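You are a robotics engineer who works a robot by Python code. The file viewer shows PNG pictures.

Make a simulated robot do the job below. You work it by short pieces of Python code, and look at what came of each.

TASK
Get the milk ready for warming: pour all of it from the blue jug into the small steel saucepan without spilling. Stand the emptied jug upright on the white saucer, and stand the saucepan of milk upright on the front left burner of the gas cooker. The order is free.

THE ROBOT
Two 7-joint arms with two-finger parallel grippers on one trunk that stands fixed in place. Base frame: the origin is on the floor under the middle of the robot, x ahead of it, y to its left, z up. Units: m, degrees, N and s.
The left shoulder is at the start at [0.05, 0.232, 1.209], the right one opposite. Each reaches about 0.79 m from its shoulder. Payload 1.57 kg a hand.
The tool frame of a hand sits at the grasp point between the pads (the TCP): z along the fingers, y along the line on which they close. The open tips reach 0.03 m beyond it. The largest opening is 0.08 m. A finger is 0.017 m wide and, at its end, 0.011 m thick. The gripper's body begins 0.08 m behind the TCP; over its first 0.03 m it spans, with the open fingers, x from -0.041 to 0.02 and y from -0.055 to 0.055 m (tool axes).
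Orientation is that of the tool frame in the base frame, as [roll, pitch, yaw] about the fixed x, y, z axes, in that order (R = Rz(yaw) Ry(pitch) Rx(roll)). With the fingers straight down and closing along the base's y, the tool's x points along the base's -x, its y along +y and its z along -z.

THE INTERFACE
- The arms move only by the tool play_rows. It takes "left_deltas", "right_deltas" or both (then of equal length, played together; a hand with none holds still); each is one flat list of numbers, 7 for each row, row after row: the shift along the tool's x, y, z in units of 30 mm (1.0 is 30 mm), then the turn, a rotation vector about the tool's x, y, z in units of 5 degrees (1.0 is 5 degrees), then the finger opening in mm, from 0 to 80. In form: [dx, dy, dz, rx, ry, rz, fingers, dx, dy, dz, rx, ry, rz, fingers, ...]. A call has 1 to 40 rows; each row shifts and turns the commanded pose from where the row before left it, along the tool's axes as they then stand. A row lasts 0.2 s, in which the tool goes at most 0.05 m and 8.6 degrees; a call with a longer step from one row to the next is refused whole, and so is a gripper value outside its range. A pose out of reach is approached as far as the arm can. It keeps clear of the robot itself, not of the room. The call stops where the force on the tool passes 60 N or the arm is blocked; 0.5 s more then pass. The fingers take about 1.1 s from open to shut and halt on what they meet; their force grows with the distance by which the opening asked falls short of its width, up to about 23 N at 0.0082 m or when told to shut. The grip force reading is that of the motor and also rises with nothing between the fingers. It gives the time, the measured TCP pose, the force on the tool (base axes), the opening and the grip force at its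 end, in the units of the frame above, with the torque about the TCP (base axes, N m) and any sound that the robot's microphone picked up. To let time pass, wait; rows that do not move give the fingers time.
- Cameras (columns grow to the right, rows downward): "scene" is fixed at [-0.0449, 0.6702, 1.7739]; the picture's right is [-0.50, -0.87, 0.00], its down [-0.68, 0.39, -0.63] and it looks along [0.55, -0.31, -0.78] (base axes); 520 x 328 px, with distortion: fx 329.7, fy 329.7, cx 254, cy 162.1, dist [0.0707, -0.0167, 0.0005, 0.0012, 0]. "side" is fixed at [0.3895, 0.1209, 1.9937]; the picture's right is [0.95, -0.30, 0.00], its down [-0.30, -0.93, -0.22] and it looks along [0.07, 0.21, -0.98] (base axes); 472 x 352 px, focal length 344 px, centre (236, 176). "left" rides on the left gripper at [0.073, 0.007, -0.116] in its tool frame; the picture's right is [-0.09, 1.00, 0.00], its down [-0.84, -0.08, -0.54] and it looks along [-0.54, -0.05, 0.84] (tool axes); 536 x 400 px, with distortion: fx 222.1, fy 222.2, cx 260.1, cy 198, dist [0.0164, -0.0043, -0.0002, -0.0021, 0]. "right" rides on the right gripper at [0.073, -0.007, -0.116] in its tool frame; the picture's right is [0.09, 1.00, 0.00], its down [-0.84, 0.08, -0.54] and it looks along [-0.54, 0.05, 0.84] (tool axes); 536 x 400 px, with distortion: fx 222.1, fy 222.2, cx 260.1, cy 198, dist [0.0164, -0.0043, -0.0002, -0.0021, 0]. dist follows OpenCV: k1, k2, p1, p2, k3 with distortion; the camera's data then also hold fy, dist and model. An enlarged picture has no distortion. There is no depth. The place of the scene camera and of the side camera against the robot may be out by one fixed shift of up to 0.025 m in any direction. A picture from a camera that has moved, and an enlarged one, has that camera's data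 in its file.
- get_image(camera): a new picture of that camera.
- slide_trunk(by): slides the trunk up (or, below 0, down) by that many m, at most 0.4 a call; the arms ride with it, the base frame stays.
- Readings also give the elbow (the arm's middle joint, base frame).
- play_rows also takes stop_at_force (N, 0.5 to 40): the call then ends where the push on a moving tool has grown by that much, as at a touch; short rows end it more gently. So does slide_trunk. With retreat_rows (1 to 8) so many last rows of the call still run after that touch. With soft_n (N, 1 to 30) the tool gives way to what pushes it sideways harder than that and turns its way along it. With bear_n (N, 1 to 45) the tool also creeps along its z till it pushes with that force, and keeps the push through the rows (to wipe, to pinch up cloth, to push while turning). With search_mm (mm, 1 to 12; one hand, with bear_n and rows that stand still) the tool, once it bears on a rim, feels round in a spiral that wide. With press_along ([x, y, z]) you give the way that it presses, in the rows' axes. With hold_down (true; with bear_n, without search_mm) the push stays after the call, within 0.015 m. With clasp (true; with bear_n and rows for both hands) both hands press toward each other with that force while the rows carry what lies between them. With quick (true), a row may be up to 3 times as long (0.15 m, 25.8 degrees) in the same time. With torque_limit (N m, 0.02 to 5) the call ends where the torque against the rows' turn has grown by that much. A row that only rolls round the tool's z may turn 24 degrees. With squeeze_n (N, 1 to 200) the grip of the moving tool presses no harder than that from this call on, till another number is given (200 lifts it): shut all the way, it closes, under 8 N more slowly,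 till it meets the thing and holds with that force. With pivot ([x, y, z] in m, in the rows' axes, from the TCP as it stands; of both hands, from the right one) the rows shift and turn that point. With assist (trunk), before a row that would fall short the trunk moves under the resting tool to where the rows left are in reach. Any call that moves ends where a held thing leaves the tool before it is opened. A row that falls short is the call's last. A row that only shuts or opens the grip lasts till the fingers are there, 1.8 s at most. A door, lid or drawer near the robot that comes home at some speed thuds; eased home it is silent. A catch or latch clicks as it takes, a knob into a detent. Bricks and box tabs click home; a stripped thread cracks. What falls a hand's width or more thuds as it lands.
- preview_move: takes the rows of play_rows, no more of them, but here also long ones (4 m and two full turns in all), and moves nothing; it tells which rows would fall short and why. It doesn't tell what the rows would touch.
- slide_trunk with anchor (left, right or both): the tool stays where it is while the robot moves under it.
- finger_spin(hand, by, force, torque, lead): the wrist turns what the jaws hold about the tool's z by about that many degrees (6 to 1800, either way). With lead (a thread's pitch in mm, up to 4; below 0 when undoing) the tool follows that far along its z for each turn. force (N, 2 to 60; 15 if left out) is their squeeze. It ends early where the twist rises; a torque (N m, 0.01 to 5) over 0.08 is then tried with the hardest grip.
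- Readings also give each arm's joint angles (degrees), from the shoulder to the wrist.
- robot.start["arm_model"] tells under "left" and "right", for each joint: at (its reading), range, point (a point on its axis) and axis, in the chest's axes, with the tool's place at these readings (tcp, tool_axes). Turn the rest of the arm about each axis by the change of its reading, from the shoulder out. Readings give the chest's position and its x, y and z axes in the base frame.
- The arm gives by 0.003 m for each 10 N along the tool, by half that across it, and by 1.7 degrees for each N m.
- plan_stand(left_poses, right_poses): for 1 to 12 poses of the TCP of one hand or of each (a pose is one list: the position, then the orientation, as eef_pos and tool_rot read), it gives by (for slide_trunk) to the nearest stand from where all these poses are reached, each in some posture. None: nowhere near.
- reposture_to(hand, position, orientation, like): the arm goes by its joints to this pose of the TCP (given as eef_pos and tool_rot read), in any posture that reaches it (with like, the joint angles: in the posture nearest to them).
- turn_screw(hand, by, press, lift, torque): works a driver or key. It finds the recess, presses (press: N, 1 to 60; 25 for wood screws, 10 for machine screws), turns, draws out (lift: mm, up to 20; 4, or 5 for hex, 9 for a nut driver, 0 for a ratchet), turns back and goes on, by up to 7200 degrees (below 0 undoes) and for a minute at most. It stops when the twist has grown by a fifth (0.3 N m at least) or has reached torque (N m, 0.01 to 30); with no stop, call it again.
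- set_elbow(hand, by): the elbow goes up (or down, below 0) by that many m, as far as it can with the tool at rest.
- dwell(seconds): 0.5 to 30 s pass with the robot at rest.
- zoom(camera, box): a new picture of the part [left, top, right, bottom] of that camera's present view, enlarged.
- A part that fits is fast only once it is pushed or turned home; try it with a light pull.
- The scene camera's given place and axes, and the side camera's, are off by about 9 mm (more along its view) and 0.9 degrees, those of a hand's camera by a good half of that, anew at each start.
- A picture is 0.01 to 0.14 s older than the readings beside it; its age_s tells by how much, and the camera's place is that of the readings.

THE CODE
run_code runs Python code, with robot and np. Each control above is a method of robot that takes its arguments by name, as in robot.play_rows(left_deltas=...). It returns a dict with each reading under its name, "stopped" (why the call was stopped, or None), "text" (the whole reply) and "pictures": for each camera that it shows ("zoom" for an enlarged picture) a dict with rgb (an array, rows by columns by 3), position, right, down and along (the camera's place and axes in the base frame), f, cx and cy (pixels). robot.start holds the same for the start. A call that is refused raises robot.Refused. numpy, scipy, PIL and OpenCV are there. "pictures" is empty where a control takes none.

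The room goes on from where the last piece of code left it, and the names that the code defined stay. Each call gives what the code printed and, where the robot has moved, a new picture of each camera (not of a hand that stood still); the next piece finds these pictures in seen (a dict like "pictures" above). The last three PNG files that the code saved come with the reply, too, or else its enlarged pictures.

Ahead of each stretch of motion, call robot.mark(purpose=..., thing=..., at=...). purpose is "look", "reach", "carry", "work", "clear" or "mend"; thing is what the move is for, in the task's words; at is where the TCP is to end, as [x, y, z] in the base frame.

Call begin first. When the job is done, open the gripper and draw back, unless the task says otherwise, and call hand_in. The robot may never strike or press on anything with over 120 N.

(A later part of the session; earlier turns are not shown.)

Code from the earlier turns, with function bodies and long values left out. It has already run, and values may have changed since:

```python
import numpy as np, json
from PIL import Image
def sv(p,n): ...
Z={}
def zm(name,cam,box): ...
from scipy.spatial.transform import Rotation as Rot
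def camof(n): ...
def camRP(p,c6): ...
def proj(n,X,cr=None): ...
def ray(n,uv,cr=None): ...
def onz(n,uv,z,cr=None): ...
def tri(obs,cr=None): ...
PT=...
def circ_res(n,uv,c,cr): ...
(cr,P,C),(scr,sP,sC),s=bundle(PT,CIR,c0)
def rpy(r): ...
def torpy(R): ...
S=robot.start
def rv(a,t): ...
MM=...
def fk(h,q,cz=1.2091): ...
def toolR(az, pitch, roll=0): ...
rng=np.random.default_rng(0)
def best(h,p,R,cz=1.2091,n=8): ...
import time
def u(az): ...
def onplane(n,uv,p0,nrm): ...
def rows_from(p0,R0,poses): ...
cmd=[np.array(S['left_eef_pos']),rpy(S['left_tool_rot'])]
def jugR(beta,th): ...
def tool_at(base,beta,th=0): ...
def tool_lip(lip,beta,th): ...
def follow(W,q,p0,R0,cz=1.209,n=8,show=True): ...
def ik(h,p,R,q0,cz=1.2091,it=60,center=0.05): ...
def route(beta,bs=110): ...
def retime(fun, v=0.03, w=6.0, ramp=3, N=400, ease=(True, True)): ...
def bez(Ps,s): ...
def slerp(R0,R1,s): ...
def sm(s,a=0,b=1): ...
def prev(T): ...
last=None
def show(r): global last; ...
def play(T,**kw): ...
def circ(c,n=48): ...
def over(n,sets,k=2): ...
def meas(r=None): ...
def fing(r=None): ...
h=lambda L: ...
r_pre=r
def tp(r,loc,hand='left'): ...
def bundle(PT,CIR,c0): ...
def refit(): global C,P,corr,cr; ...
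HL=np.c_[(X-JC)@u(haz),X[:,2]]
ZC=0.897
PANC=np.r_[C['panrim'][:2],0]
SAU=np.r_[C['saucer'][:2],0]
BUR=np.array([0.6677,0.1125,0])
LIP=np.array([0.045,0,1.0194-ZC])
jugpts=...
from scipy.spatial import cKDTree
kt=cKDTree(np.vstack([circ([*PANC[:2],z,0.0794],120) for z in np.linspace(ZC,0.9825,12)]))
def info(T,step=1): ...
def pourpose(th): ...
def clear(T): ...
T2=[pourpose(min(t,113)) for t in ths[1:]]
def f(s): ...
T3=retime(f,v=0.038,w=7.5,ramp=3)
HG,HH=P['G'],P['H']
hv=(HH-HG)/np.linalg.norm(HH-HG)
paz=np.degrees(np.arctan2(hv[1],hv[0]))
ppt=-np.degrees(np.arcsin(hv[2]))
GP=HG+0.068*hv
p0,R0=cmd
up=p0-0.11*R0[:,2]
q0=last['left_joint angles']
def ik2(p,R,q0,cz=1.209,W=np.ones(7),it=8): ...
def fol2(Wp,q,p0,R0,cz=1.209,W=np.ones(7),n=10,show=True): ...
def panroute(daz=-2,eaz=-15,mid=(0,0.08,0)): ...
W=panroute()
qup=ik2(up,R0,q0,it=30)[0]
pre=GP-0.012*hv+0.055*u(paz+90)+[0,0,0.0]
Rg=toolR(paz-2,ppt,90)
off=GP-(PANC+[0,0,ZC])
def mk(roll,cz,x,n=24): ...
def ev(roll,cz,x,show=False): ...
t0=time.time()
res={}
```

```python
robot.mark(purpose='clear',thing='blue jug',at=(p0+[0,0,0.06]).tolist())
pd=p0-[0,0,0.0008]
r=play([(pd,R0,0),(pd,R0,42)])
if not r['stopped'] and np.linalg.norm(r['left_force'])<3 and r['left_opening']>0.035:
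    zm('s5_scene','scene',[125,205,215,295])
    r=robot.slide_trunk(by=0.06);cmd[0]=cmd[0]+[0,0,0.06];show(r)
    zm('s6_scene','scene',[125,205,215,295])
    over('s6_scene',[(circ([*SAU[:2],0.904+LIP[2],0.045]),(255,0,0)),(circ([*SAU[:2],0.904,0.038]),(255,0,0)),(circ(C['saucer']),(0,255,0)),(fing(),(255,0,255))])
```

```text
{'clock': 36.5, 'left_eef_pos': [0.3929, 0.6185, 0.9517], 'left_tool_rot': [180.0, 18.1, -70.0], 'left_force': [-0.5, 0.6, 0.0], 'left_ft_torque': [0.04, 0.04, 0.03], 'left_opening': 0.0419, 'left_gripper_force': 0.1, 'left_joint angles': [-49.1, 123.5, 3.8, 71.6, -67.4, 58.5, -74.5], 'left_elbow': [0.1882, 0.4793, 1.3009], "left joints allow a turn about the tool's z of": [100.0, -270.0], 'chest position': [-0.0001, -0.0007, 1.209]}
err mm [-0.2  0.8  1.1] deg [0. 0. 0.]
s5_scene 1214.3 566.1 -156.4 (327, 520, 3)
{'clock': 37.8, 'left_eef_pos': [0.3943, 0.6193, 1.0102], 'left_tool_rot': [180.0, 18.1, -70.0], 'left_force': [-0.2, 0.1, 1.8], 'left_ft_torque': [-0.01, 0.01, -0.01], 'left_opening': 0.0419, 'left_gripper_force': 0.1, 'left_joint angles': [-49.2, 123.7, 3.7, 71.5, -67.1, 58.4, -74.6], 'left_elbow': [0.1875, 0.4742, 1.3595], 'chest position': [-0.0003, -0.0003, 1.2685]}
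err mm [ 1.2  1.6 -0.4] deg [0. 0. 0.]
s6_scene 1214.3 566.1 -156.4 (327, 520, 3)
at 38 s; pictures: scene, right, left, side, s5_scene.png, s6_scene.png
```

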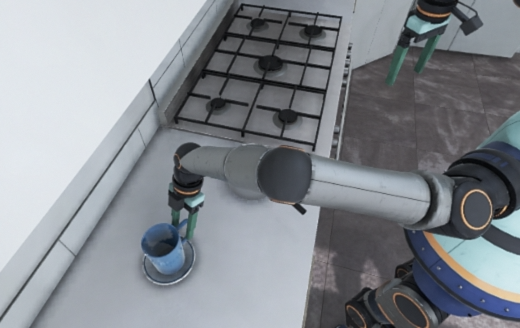

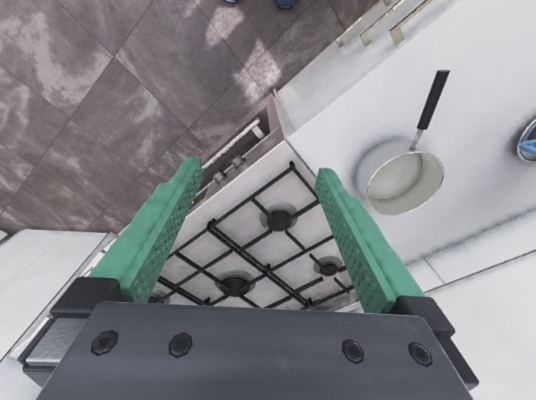

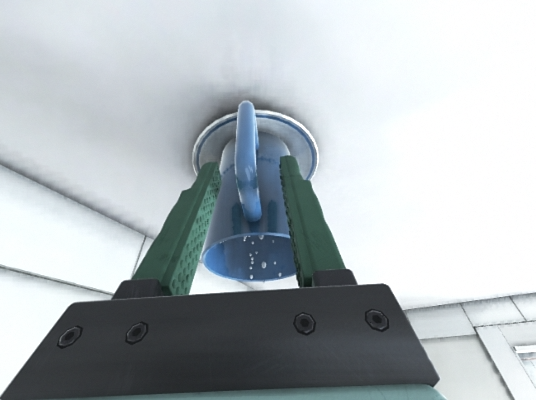

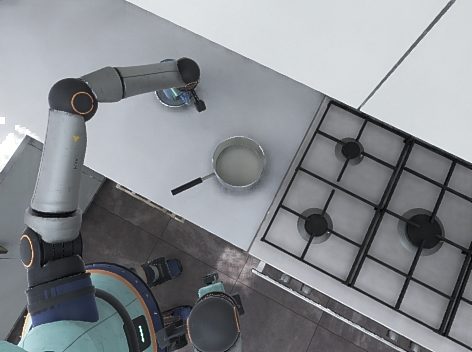

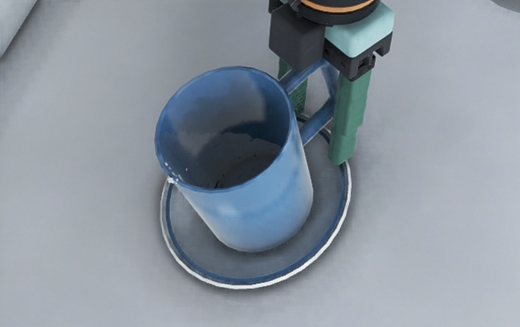

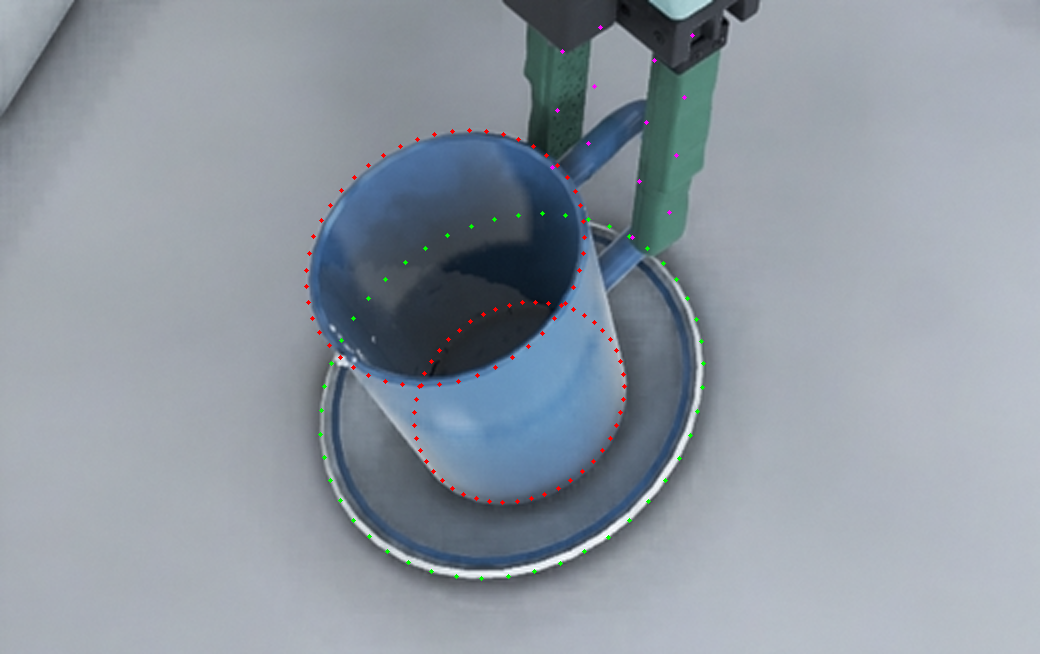

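```python
p0,R0=cmd;q0=last['left_joint angles'];CZ=1.2685
Rg=toolR(paz-1,ppt,-90)
pre=GP-0.012*hv+0.05*u(paz+90)
x=res[-90,1.27]
w=Rot.from_matrix(Rg@R0.T).as_rotvec();w=w*(1-2*np.pi/np.linalg.norm(w));print(w,np.degrees(np.linalg.norm(w)))
def ftr(s):
    t=s-0.12*(1-np.exp(-s/0.12))*(1-s)
    return bez([p0,p0+[0.02,-0.06,0.11],[0.385,0.51,1.07],pre+[0,0.08,0.01],pre],s),Rot.from_rotvec(bez([np.zeros(3),w/3+x[:3],2*w/3+x[3:6],w],t)).as_matrix()@R0,42+8*sm(s,0.3,0.8)
T4=retime(ftr,v=0.04,w=8.4,ramp=3)
def handsph(p,R,o):
    o=o/2000
    L=[[0,sg*(o+0.006),z,0.011] for sg in(-1,1) for z in np.linspace(0.024,-0.07,10)]
    L+=[[0,y,z,0.025] for y in(-.04,0,.04) for z in(-.1,-.125)]+[[-0.025,0,-0.1,0.025],[0,0,-0.16,0.045],[0,0,-0.21,0.055],[0.08,0.007,-0.125,0.025]]
    L=np.array(L);return p+L[:,:3]@R.T,L[:,3]
Rj=jugR(110,0);jw=SAU+[0,0,0.904]+np.vstack([jugpts[:-11],np.c_[-HL[:,0],0*HL[:,0],HL[:,1]-ZC]])@Rj.T
kj=cKDTree(jw);kh=cKDTree(HG+np.linspace(0,0.14,30)[:,None]*hv)
q=q0
for p,R,o in T4:
    c,rr=handsph(p,R,o);q,e,pts=ik2(p,R,q,CZ,it=20)
    print(np.round(p,3),np.round(q),'%.4f jug %.3f pan %.3f handle %.3f counter %.3f'%(e,(kj.query(c)[0]-rr).min(),(kt.query(c)[0]-rr).min(),(kh.query(c)[0]-rr).min()-0.0085,(c[:,2]-rr).min()-ZC),np.round(pts[5],2))
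def ppose(c,az):
    Rz=rv([0,0,1],np.radians(az-paz));return c+Rz@off,Rz@Rg
rest=[(GP,Rg),ppose(PANC+[0.004,0,ZC+0.015],paz-1),ppose(PANC+[0.025,-0.015,ZC+0.065],paz-4),ppose(BUR+[0,0,0.965],-15),ppose(BUR+[0,0,0.935],-15)]
fol2(rest,q,pre,Rg,CZ)
print(len(T4),prev(T4+[(p,R,50) for p,R in rest]))
```

```text
[-2.0037 -0.8771  2.3386] 183.46468241916625
[0.395 0.613 1.019] [-47. 124.   3.  73. -67.  59. -73.] 0.0000 jug 0.013 pan 0.127 handle 0.174 counter 0.088 [0.42 0.55 1.22]
[0.397 0.601 1.037] [-42. 124.   2.  75. -66.  62. -71.] 0.0000 jug 0.013 pan 0.143 handle 0.184 counter 0.106 [0.42 0.55 1.24]
[0.399 0.588 1.052] [-38. 123.   2.  76. -63.  64. -68.] 0.0000 jug 0.022 pan 0.163 handle 0.201 counter 0.120 [0.41 0.55 1.26]
[0.399 0.577 1.061] [-35. 121.   2.  76. -60.  66. -66.] 0.0000 jug 0.032 pan 0.154 handle 0.208 counter 0.129 [0.41 0.56 1.27]
[0.397 0.568 1.067] [-33. 118.   3.  75. -56.  68. -64.] 0.0000 jug 0.039 pan 0.145 handle 0.197 counter 0.134 [0.4  0.57 1.28]
[0.396 0.559 1.069] [-31. 115.   4.  73. -52.  70. -63.] 0.0000 jug 0.044 pan 0.136 handle 0.186 counter 0.136 [0.39 0.58 1.28]
[0.393 0.55  1.07 ] [-30. 112.   4.  72. -48.  73. -62.] 0.0000 jug 0.049 pan 0.129 handle 0.176 counter 0.135 [0.38 0.6  1.27]
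[0.39  0.543 1.069] [-30. 109.   5.  70. -44.  75. -61.] 0.0000 jug 0.055 pan 0.123 handle 0.166 counter 0.133 [0.37 0.61 1.27]
[0.387 0.535 1.068] [-29. 106.   6.  69. -40.  76. -59.] 0.0000 jug 0.061 pan 0.117 handle 0.158 counter 0.130 [0.36 0.63 1.26]
[0.383 0.528 1.065] [-29. 102.   6.  68. -36.  78. -58.] 0.0000 jug 0.066 pan 0.112 handle 0.149 counter 0.126 [0.35 0.64 1.24]
[0.38  0.521 1.061] [-27.  98.   6.  67. -33.  79. -56.] 0.0000 jug 0.070 pan 0.108 handle 0.142 counter 0.122 [0.33 0.65 1.22]
[0.376 0.513 1.057] [-21.  92.   4.  67. -34.  81. -52.] 0.0000 jug 0.058 pan 0.104 handle 0.135 counter 0.117 [0.32 0.65 1.2 ]
[0.371 0.506 1.052] [-23.  82.  15.  68. -40.  84. -45.] 0.0000 jug 0.046 pan 0.097 handle 0.129 counter 0.112 [0.3  0.66 1.18]
[0.367 0.499 1.047] [-26.  76.  21.  69. -40.  84. -41.] 0.0000 jug 0.038 pan 0.090 handle 0.123 counter 0.106 [0.28 0.66 1.15]
[0.362 0.491 1.041] [-29.  71.  25.  71. -38.  82. -38.] 0.0000 jug 0.035 pan 0.084 handle 0.117 counter 0.100 [0.27 0.66 1.13]
[0.357 0.484 1.035] [-31.  65.  29.  74. -37.  80. -36.] 0.0000 jug 0.043 pan 0.079 handle 0.111 counter 0.094 [0.25 0.65 1.1 ]
[0.353 0.476 1.029] [-34.  60.  31.  77. -35.  77. -33.] 0.0000 jug 0.057 pan 0.074 handle 0.105 counter 0.088 [0.23 0.64 1.08]
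[0.348 0.467 1.022] [-36.  54.  33.  81. -33.  72. -31.] 0.0000 jug 0.049 pan 0.070 handle 0.099 counter 0.079 [0.21 0.62 1.06]
[0.343 0.458 1.015] [-38.  48.  34.  85. -32.  67. -30.] 0.0000 jug 0.053 pan 0.067 handle 0.090 counter 0.065 [0.19 0.6  1.04]
[0.338 0.448 1.009] [-40.  42.  35.  90. -31.  61. -29.] 0.0000 jug 0.069 pan 0.065 handle 0.081 counter 0.052 [0.17 0.57 1.02]
[0.334 0.438 1.003] [-42.  36.  35.  96. -30.  54. -28.] 0.0000 jug 0.093 pan 0.063 handle 0.073 counter 0.042 [0.15 0.54 1.  ]
[0.33  0.428 0.997] [-44.  30.  34. 102. -31.  46. -27.] 0.0000 jug 0.120 pan 0.062 handle 0.065 counter 0.034 [0.13 0.51 0.99]
[0.327 0.417 0.992] [-46.  24.  33. 108. -31.  37. -28.] 0.0000 jug 0.149 pan 0.062 handle 0.057 counter 0.029 [0.12 0.47 0.99]
[0.325 0.405 0.988] [-47.  18.  30. 114. -33.  28. -28.] 0.0000 jug 0.178 pan 0.061 handle 0.051 counter 0.027 [0.12 0.43 0.99]
[0.323 0.395 0.985] [-48.  12.  27. 120. -35.  18. -29.] 0.0000 jug 0.205 pan 0.061 handle 0.034 counter 0.027 [0.11 0.39 0.99]
[0.323 0.387 0.984] [-48.   8.  25. 123. -37.  11. -31.] 0.0000 jug 0.213 pan 0.061 handle 0.022 counter 0.028 [0.11 0.37 1.  ]
[0.323 0.384 0.983] [-47.   7.  24. 125. -38.   8. -31.] 0.0000 jug 0.215 pan 0.061 handle 0.018 counter 0.028 [0.12 0.36 1.  ]
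[0.343 0.337 0.982] [-44.   3.  15. 127. -42.   3. -35.] 0.0 [-0.14  0.25  1.04]
[0.346 0.339 0.997] [-45.   8.  15. 130. -40.  -1. -34.] 0.0 [-0.14  0.28  1.05]
[0.366 0.332 1.047] [-45.  23.  13. 137. -34. -14. -31.] 0.0 [-0.13  0.35  1.06]
[0.519 0.151 1.05 ] [  5.  30. -28. 117. -21. -28. -42.] 0.0 [0.09 0.37 1.01]
[0.519 0.151 1.02 ] [  2.  27. -26. 112. -25. -22. -41.] 0.0 [0.08 0.36 1.  ]
27 every row is in reach
at 38 s; pictures: scene, side
```

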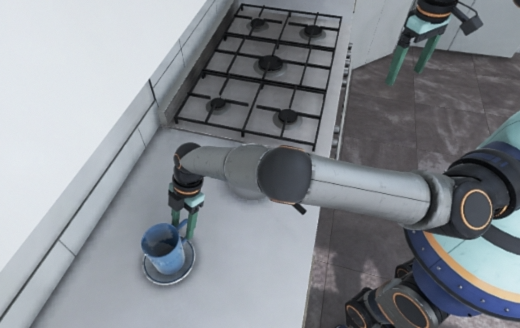

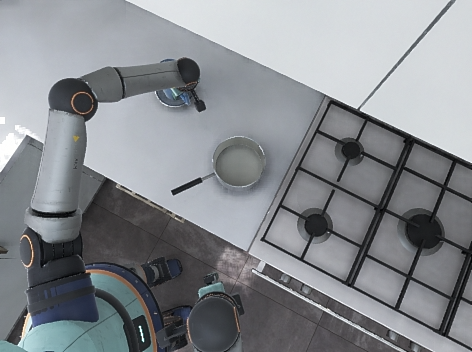

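```python
def ftr(s):
    t=s-0.12*(1-np.exp(-s/0.12))*(1-s)
    return bez([p0,p0+[0.02,-0.06,0.11],[0.38,0.495,1.09],pre+[0,0.07,0.03],pre],s),Rot.from_rotvec(bez([np.zeros(3),w/3+x[:3],2*w/3+x[3:6],w],t)).as_matrix()@R0,42+8*sm(s,0.3,0.8)
T4=retime(ftr,v=0.04,w=8.4,ramp=3)
print(min((kj.query(handsph(*a)[0])[0]-handsph(*a)[1]).min() for a in T4[6:]))
t=prev(T4+[(p,R,50) for p,R in rest]);print(len(T4),t)
if 'every row' in t:
    robot.mark(purpose='reach',thing='small steel saucepan',at=GP.tolist())
    r=play(T4);r_pp=r
    def pansets(): return [(circ(C['panrim']),(0,255,0)),(circ(C['panbot']),(0,255,0)),(HG+np.linspace(0,0.0962,9)[:,None]*hv,(255,255,0)),(fing(),(255,0,255))]
    zm('h1_left','left',[100,20,440,300]);over('h1_left',pansets())
    zm('h1_scene','scene',[215,135,345,255]);over('h1_scene',pansets())
    zm('h1_side','side',[130,110,280,220]);over('h1_side',pansets())
```

```text
0.04998832012841097
27 every row is in reach
{'clock': 43.5, 'left_eef_pos': [0.3264, 0.3846, 0.984], 'left_tool_rot': [94.2, 0.1, 97.8], 'left_force': [0.8, -0.1, -0.4], 'left_ft_torque': [-0.03, -0.02, 0.02], 'left_opening': 0.0507, 'left_gripper_force': 0.0, 'left_joint angles': [0.2, 84.9, -75.5, 124.8, 107.2, 80.0, -132.0], 'left_elbow': [0.0539, 0.525, 1.2241], "left joints allow a turn about the tool's z of": [40.0, -300.0], 'chest position': [-0.0005, -0.0004, 1.2685]}
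err mm [3.4 0.4 0.8] deg [-0.12  0.1  -0.07]
h1_left 316.1 252.9 250.8 (396, 536, 3)
h1_scene 904.4 189.4 74.2 (327, 520, 3)
h1_side 1081.3 333.5 210.6 (352, 472, 3)
at 43 s; pictures: scene, left, side, h1_left.png, h1_scene.png, h1_side.png
```

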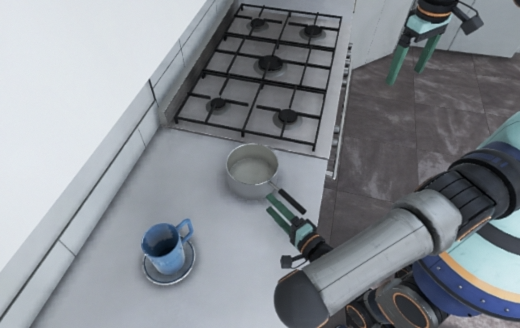

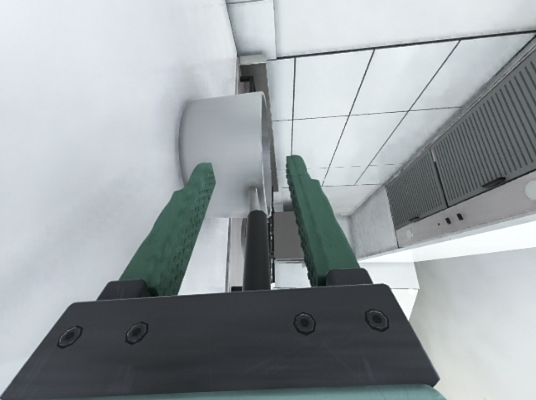

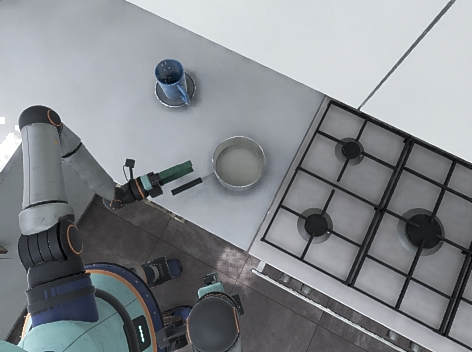

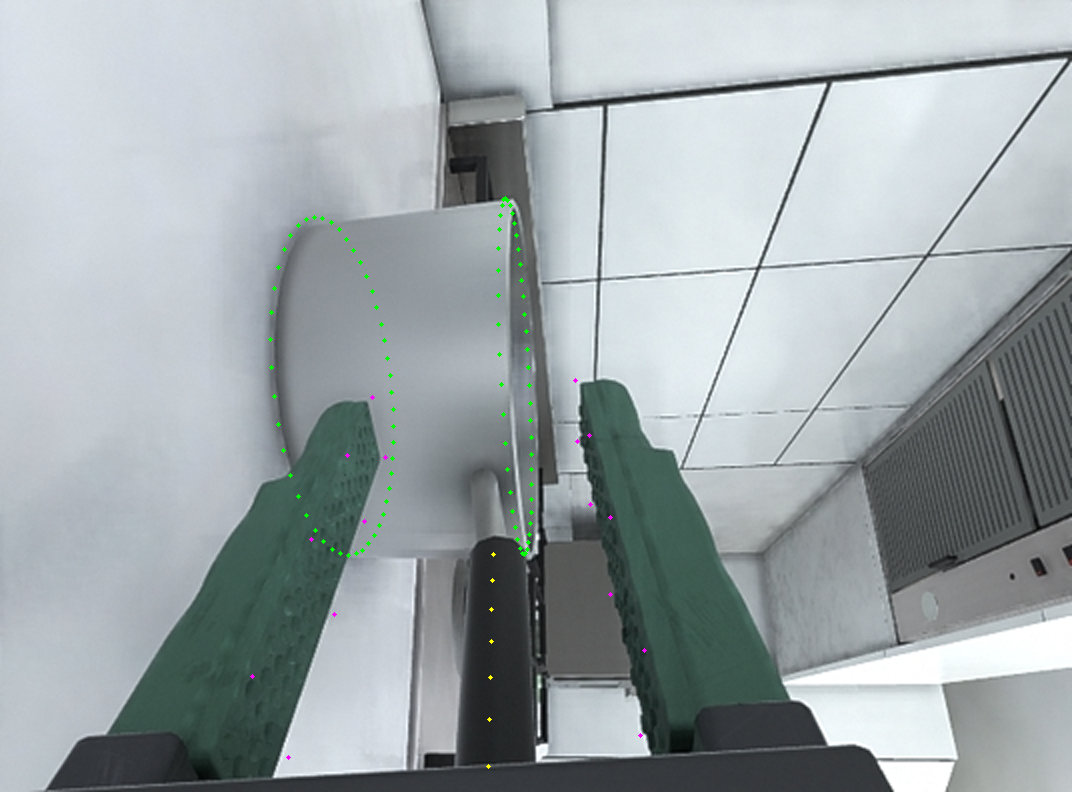

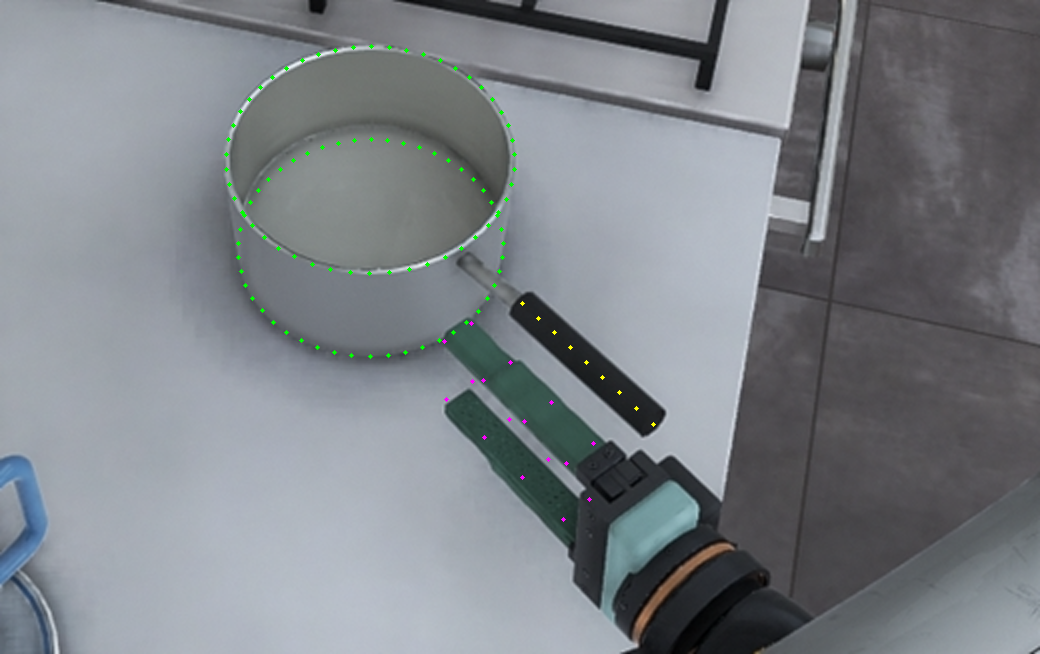

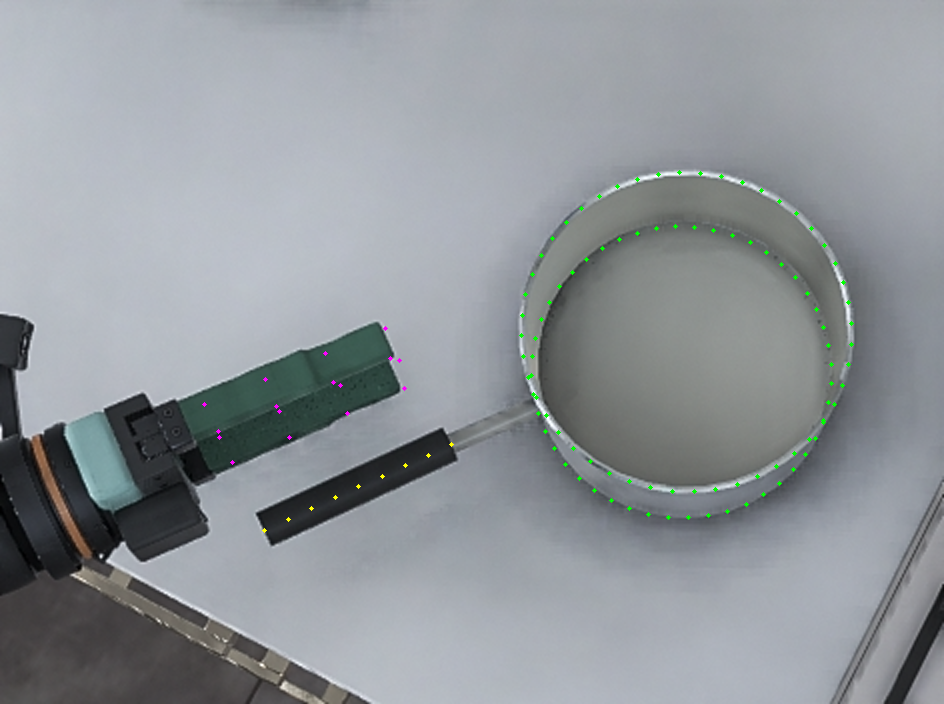

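```python
p0,R0=cmd
Gc=GP+[-0.002,-0.0005,0.0012];Rg=toolR(paz-0.3,ppt,-90)
f=lambda s:(bez([p0,Gc+0.02*u(paz+90),Gc],s),slerp(R0,Rg,s),50-10*s)
T=retime(f,v=0.016,w=5,ramp=2)
t=prev(T);print(len(T),t)
if 'every row' in t:
    r=play(T)
    print(meas()[0]-GP)
    zm('h2_left','left',[140,60,380,300]);over('h2_left',pansets())
    zm('h2_scene','scene',[255,165,335,235]);over('h2_scene',pansets())
    zm('h2_side','side',[150,155,225,210]);over('h2_side',pansets())
```

```text
5 every row is in reach
{'clock': 44.9, 'left_eef_pos': [0.341, 0.3369, 0.984], 'left_tool_rot': [94.1, 0.1, 98.3], 'left_force': [-0.3, -0.8, -0.3], 'left_ft_torque': [-0.03, -0.01, 0.03], 'left_opening': 0.0415, 'left_gripper_force': 0.0, 'left_joint angles': [2.2, 76.5, -73.7, 127.8, 110.5, 80.1, -144.2], 'left_elbow': [0.0577, 0.5116, 1.1804], "left joints allow a turn about the tool's z of": [30.0, -320.0], 'chest position': [-0.0005, -0.0004, 1.2685]}
err mm [0.4 0.8 0.5] deg [-0.1   0.   -0.27]
[-0.0016  0.0003  0.0017]
h2_left 367.9 267.4 227.1 (396, 536, 3)
h2_scene 1547.2 68.5 -13.7 (327, 520, 3)
h2_side 2162.6 541.2 135.1 (352, 472, 3)
at 45 s; pictures: scene, left, side, h2_left.png, h2_scene.png, h2_side.png
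```

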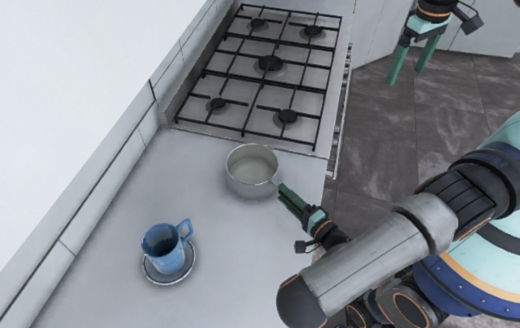

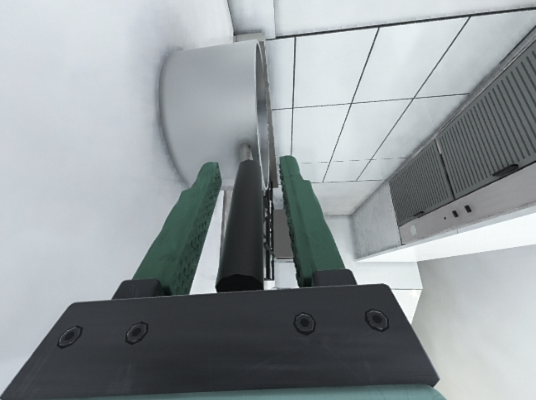

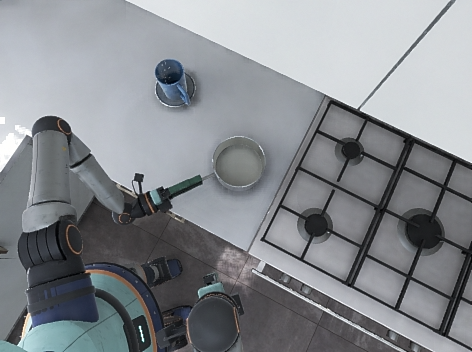

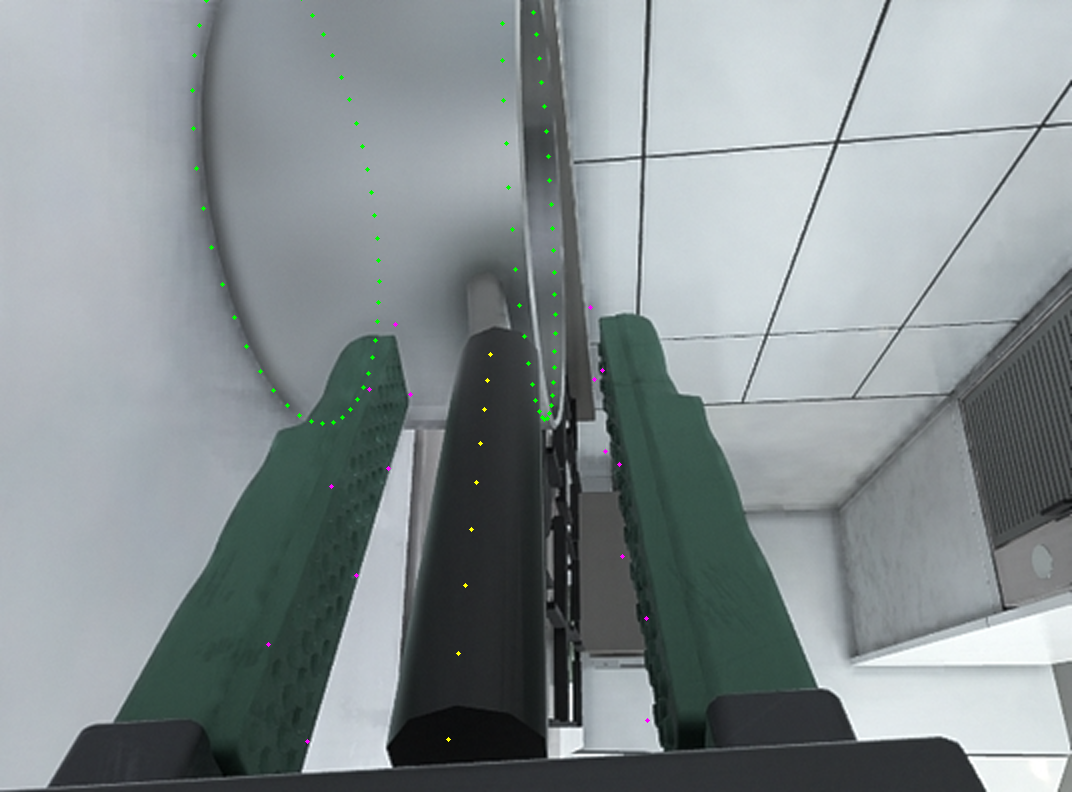

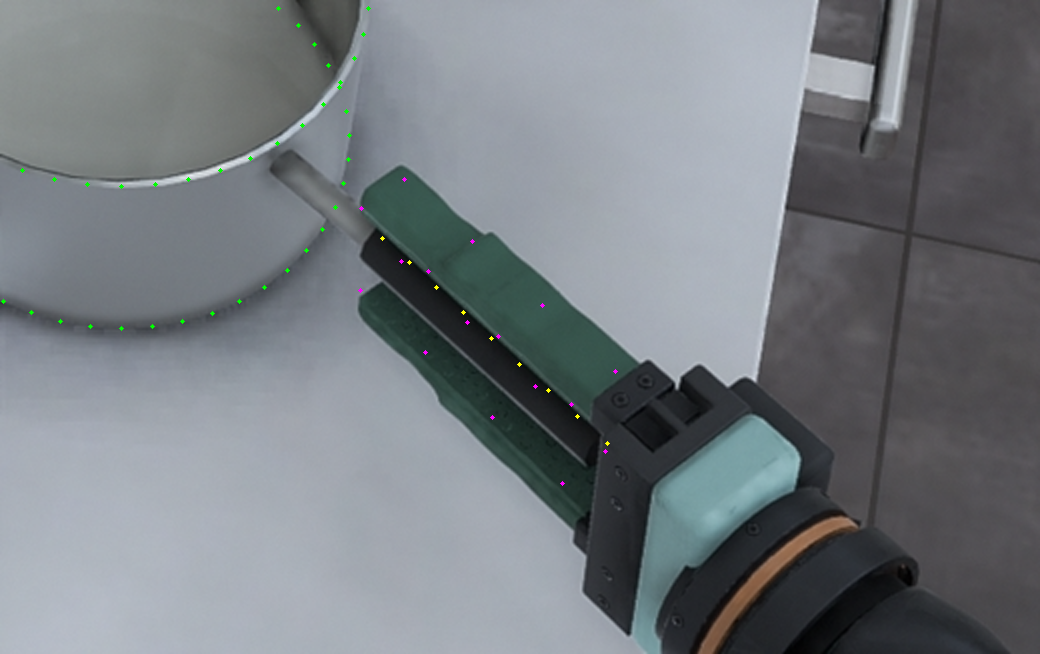

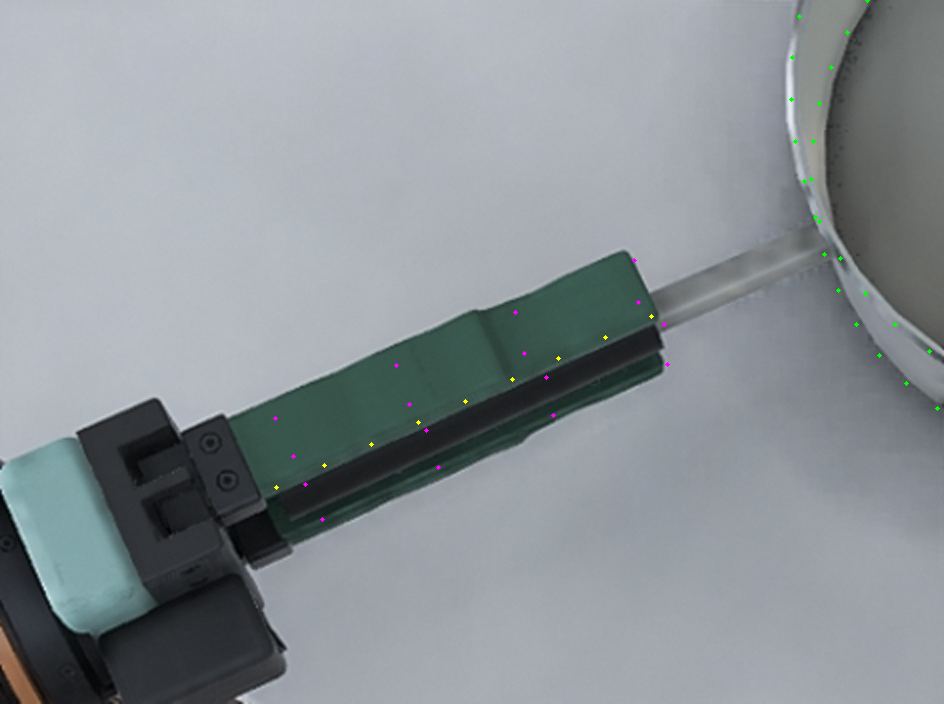

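```python
for k,uv in dict(A=(452,178),B=(166,349),C=(309,267),E=(68,188),F=(217,98)).items():
    print(k,*tri({**PT[k],'hob2_left':uv}))
over('hob2_left',[(circ([*BUR[:2],0.918,0.037]),(255,0,0)),(circ([*BUR[:2],0.935,0.077]),(0,255,0))])
p0,R0=cmd
off=p0-(PANC+[0,0,ZC]);Rg=R0
lift=ppose(PANC+[0.025,-0.012,ZC+0.06],paz-5)
t=prev([(*ppose(PANC+[0.004,0,ZC+0.03],paz-1),0),(*lift,0),(*ppose((PANC+BUR)/2+[0,0,0.975],-5),0),(*ppose(BUR+[0,0,0.96],-15),0),(*ppose(BUR+[0,0,0.93],-15),0)]);print(t)
if 'every row' in t:
    r=play([(p0,R0,0)]);r_pg=r
    zm('k0_left','left',[120,10,360,300])
    if not r['stopped'] and 0.012<r['left_opening']<0.02 and np.linalg.norm(r['left_force'])<10:
        f=lambda s:(*ppose(bez([PANC+[0,0,ZC],PANC+[0,0,ZC+0.04],PANC+[0.025,-0.012,ZC+0.06]],s),paz-5*s*s),0)
        T=retime(f,v=0.012,w=4,ramp=3);T+=[T[-1]]*2
        robot.mark(purpose='carry',thing='small steel saucepan',at=ppose(BUR+[0,0,0.935],-15)[0].tolist())
        r=play(T)
        zm('k1_left','left',[120,10,360,300])
        Image.fromarray(np.hstack([Z['k0_left']['rgb'],Z['k1_left']['rgb']])).save('k1_left.png')
        zm('k1_scene','scene',[205,115,335,235])
```

```text
A [0.4923 0.1197 0.9326] {'hob_scene': [1.7, 0.3], 'hob_side': [0.4, -1.0], 'hob_right': [1.0, 0.7], 'hob_left': [-1.6, -0.8], 'hob2_left': [-2.1, 1.0]}
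B [0.672  0.2971 0.929 ] {'hob_scene': [-0.2, -0.3], 'hob_side': [-0.3, 0.8], 'hob_left': [0.8, -0.2], 'hob2_left': [-0.6, -0.1]}
C [0.5768 0.202  0.9339] {'hob_scene': [-0.6, -2.1], 'hob_side': [-1.4, 0.1], 'hob_left': [0.2, 0.1], 'hob_right': [1.9, -3.5], 'hob2_left': [-2.9, -3.4]}
E [0.7517 0.1963 0.9349] {'hob_scene': [-1.6, -0.7], 'hob_side': [-0.7, 0.5], 'hob_right': [-1.5, 0.2], 'hob_left': [-1.7, 0.9], 'hob2_left': [3.4, 4.3]}
F [0.6666 0.1111 0.9185] {'hob_scene': [1.6, 2.4], 'hob_side': [0.7, 2.2], 'hob_right': [0.4, 1.4], 'hob_left': [-0.4, 2.2], 'hob2_left': [-1.5, 5.5]}
every row is in reach
{'clock': 45.6, 'left_eef_pos': [0.341, 0.3369, 0.9837], 'left_tool_rot': [94.2, 0.1, 98.3], 'left_force': [-0.3, 0.4, -0.7], 'left_mean force': [-0.03, -0.15, -0.2], 'left_ft_torque': [-0.05, 0.3, -0.1], 'left_opening': 0.0179, 'left_gripper_force': 23.1, 'left_joint angles': [2.2, 76.5, -73.7, 127.8, 110.5, 80.0, -144.3], 'left_elbow': [0.0573, 0.5134, 1.1804], "left joints allow a turn about the tool's z of": [30.0, -320.0], 'chest position': [-0.0005, -0.0003, 1.2684]}
err mm [0.4 0.8 0.2] deg [-0.12  0.1  -0.27]
k0_left 305.5 294.5 255.8 (396, 536, 3)
{'clock': 48.4, 'left_eef_pos': [0.3653, 0.3384, 1.0433], 'left_tool_rot': [94.4, 0.2, 93.5], 'left_force': [-0.2, -0.4, -9.2], 'left_mean force': [0.32, -0.14, -9.44], 'left_ft_torque': [-0.08, 1.35, 0.01], 'left_opening': 0.0179, 'left_gripper_force': 23.2, 'left_joint angles': [6.2, 87.8, -69.1, 136.6, 116.5, 72.1, -143.7], 'left_elbow': [0.058, 0.5265, 1.2407], "left joints allow a turn about the tool's z of": [20.0, -310.0], 'chest position': [0.0004, -0.0, 1.2684]}
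err mm [ 1.3  0.8 -0.2] deg [-0.22  0.3  -0.07]
k1_left 305.5 294.5 255.8 (396, 536, 3)
k1_scene 902.5 216.6 128.6 (327, 520, 3)
at 48 s; pictures: scene, left, side, k0_left.png, k1_left.png, k1_scene.png
```

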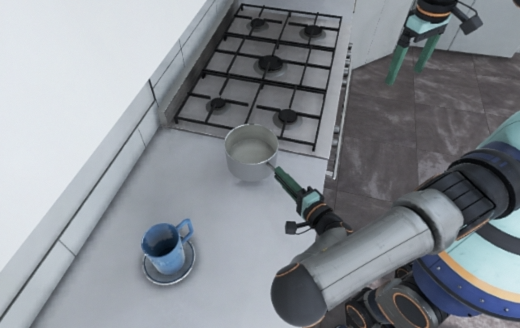

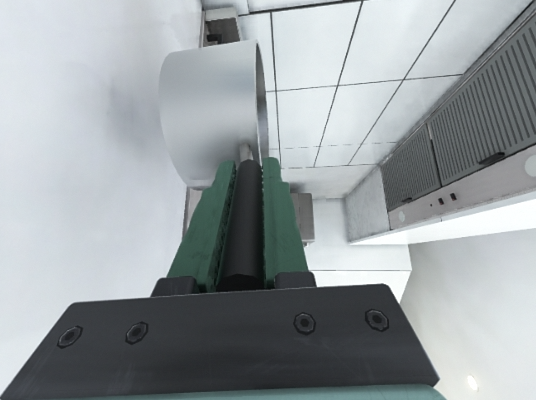

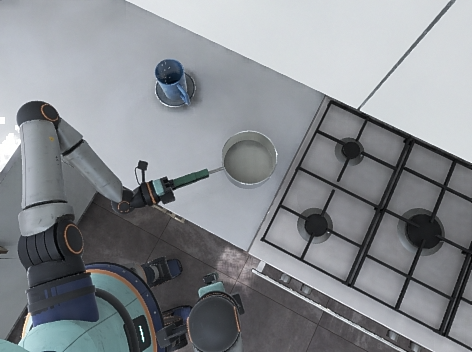

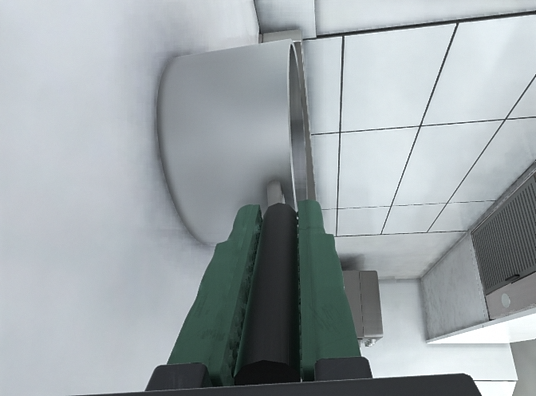

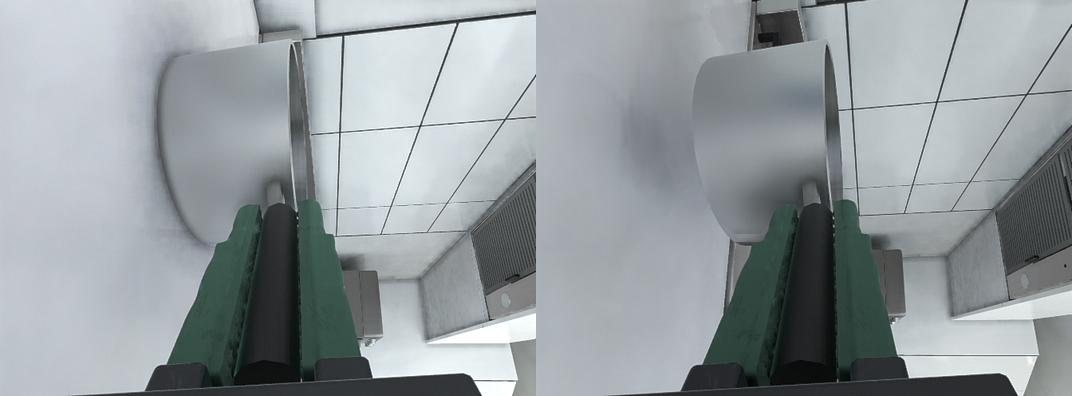

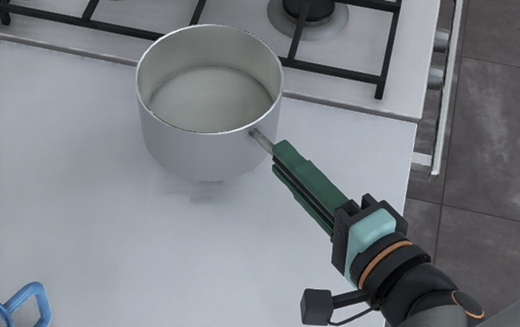

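```python
pm,Rm=meas(r_pg);PH=C['panrim'][2]-ZC
bP=Rm.T@(PANC+[0,0,ZC]-pm);RP=Rm.T
def panpose(r=None):
    p,R=meas(r);return p+R@bP,R@RP
HP=HG+np.linspace(0,0.0962,5)[:,None]*hv-PANC-[0,0,ZC]
def pansets2(b,R): return [(b+circ([0,0,PH,0.0794])@R.T,(0,255,0)),(b+circ([0,0,0.002,0.0777])@R.T,(255,0,0)),(b+HP@R.T,(255,255,0))]
zm('k1_side','side',[195,115,295,200]);zm('k1_right','right',[330,120,470,280])
for n in ('k1_scene','k1_side','k1_right'): over(n,pansets2(*panpose()))
print(panpose())
```

```text
k1_side 1423.0 198.7 252.6 (352, 472, 3)
k1_right 550.5 -77.4 192.7 (396, 536, 3)
(array([0.5195, 0.3496, 0.9561]), array([[ 0.9965,  0.0837,  0.0034],
       [-0.0837,  0.9965,  0.002 ],
       [-0.0032, -0.0022,  1.    ]]))
at 48 s; pictures: k1_scene.png, k1_side.png, k1_right.png
```

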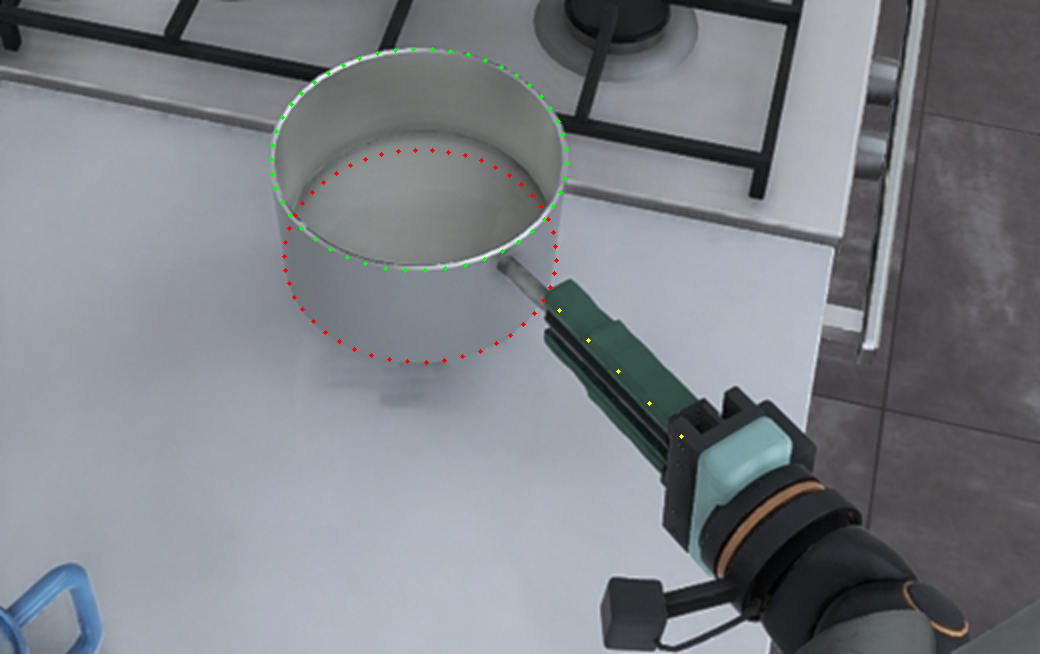

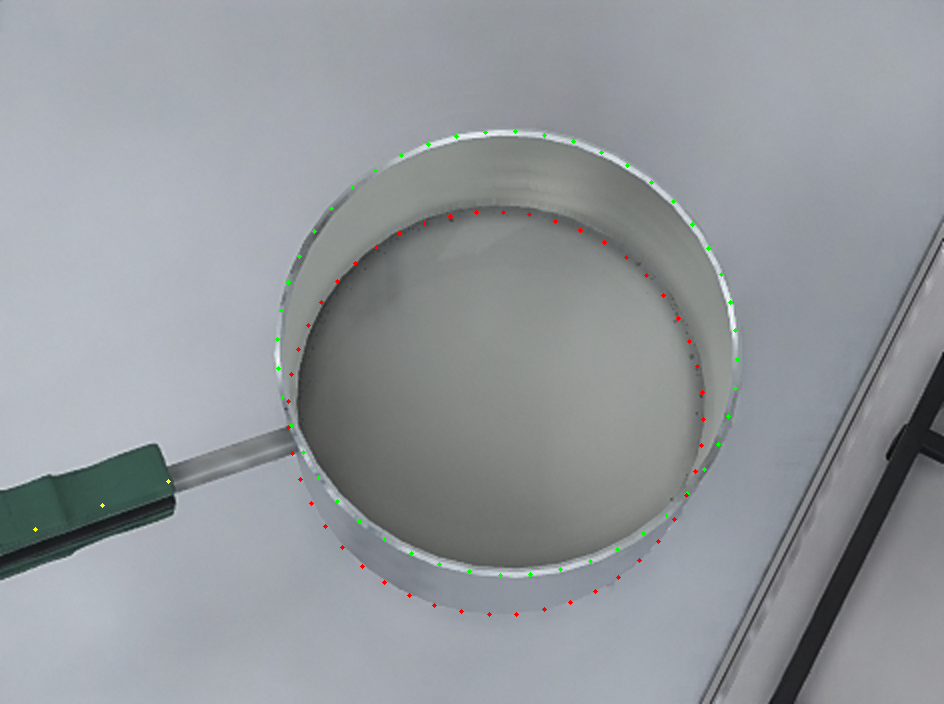

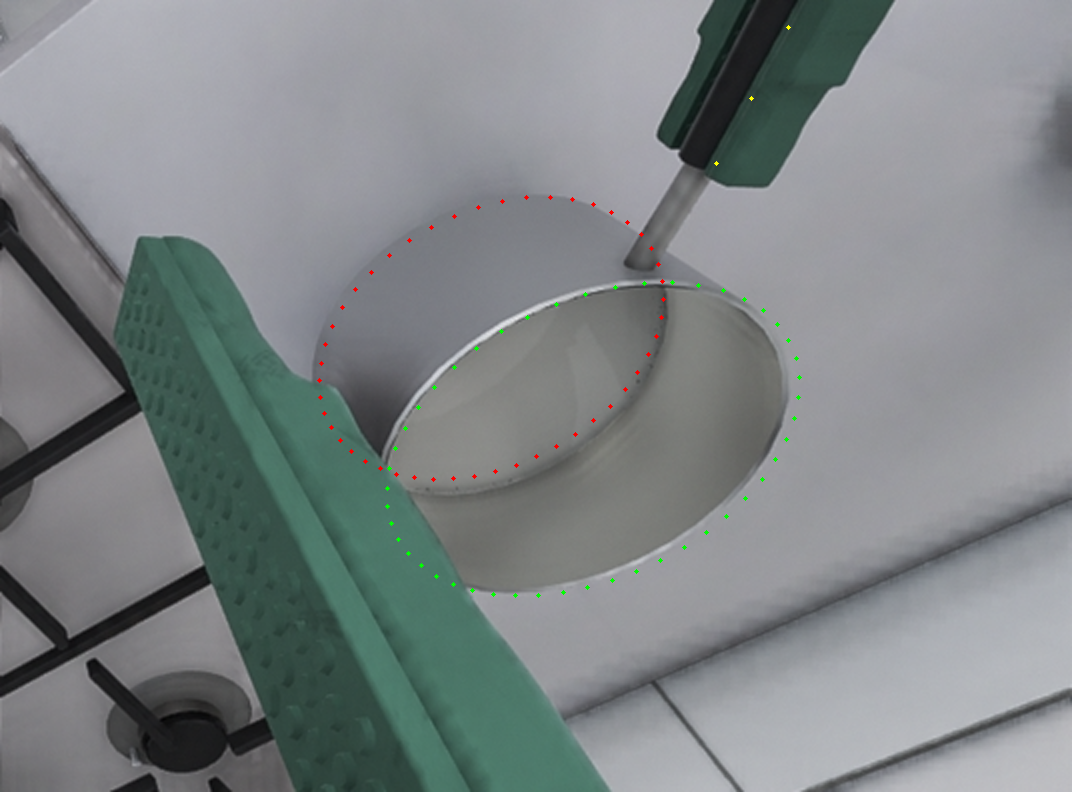

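```python
BUR=np.array([0.6672,0.1118,0])
c0_=PANC+[0.025,-0.012,ZC+0.06];c1_=BUR+[0,0,0.948]
f=lambda s:(*ppose(bez([c0_,c0_+[0.04,-0.045,0.02],c1_+[-0.015,0.025,0.032],c1_],s),paz-5+(-15-paz+5)*sm(s,-0.0,0.9)),0)
T=retime(f,v=0.022,w=4,ramp=4)
t=prev(T+[(*ppose(BUR+[0,0,0.93],-15),0)]);print(len(T),t)
if 'every row' in t:
    r=play(T)
    print(panpose())
    zm('b1_scene','scene',[220,60,370,190]);zm('b1_side','side',[240,160,390,280]);zm('b1_right','right',[190,130,370,310])
    for n in ('b1_scene','b1_side','b1_right'): over(n,pansets2(BUR+[0,0,0.948],np.eye(3))[:2])
```

```text
16 every row is in reach
{'clock': 52.9, 'left_eef_pos': [0.5176, 0.1532, 1.0372], 'left_tool_rot': [94.1, -0.1, 74.3], 'left_force': [0.0, 0.3, -9.8], 'left_ft_torque': [0.34, 1.29, -0.02], 'left_opening': 0.0179, 'left_gripper_force': 23.1, 'left_joint angles': [39.5, 51.7, -76.4, 115.7, 136.6, 48.5, -169.3], 'left_elbow': [0.1794, 0.45, 1.1197], "left joints allow a turn about the tool's z of": [40.0, -360.0], 'chest position': [0.0006, -0.0003, 1.2687]}
err mm [0.8 2.2 2.7] deg [ 0.1  -0.01 -0.4 ]
(array([0.6674, 0.1134, 0.9508]), array([[ 0.9135,  0.4067, -0.0026],
       [-0.4067,  0.9135, -0.0029],
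       [ 0.0012,  0.0037,  1.    ]]))
b1_scene 834.6 157.6 256.7 (327, 520, 3)
b1_side 1008.0 4.3 46.9 (352, 472, 3)
b1_right 489.9 223.8 149.5 (396, 536, 3)
at 53 s; pictures: scene, left, side, b1_scene.png, b1_side.png, b1_right.png
```

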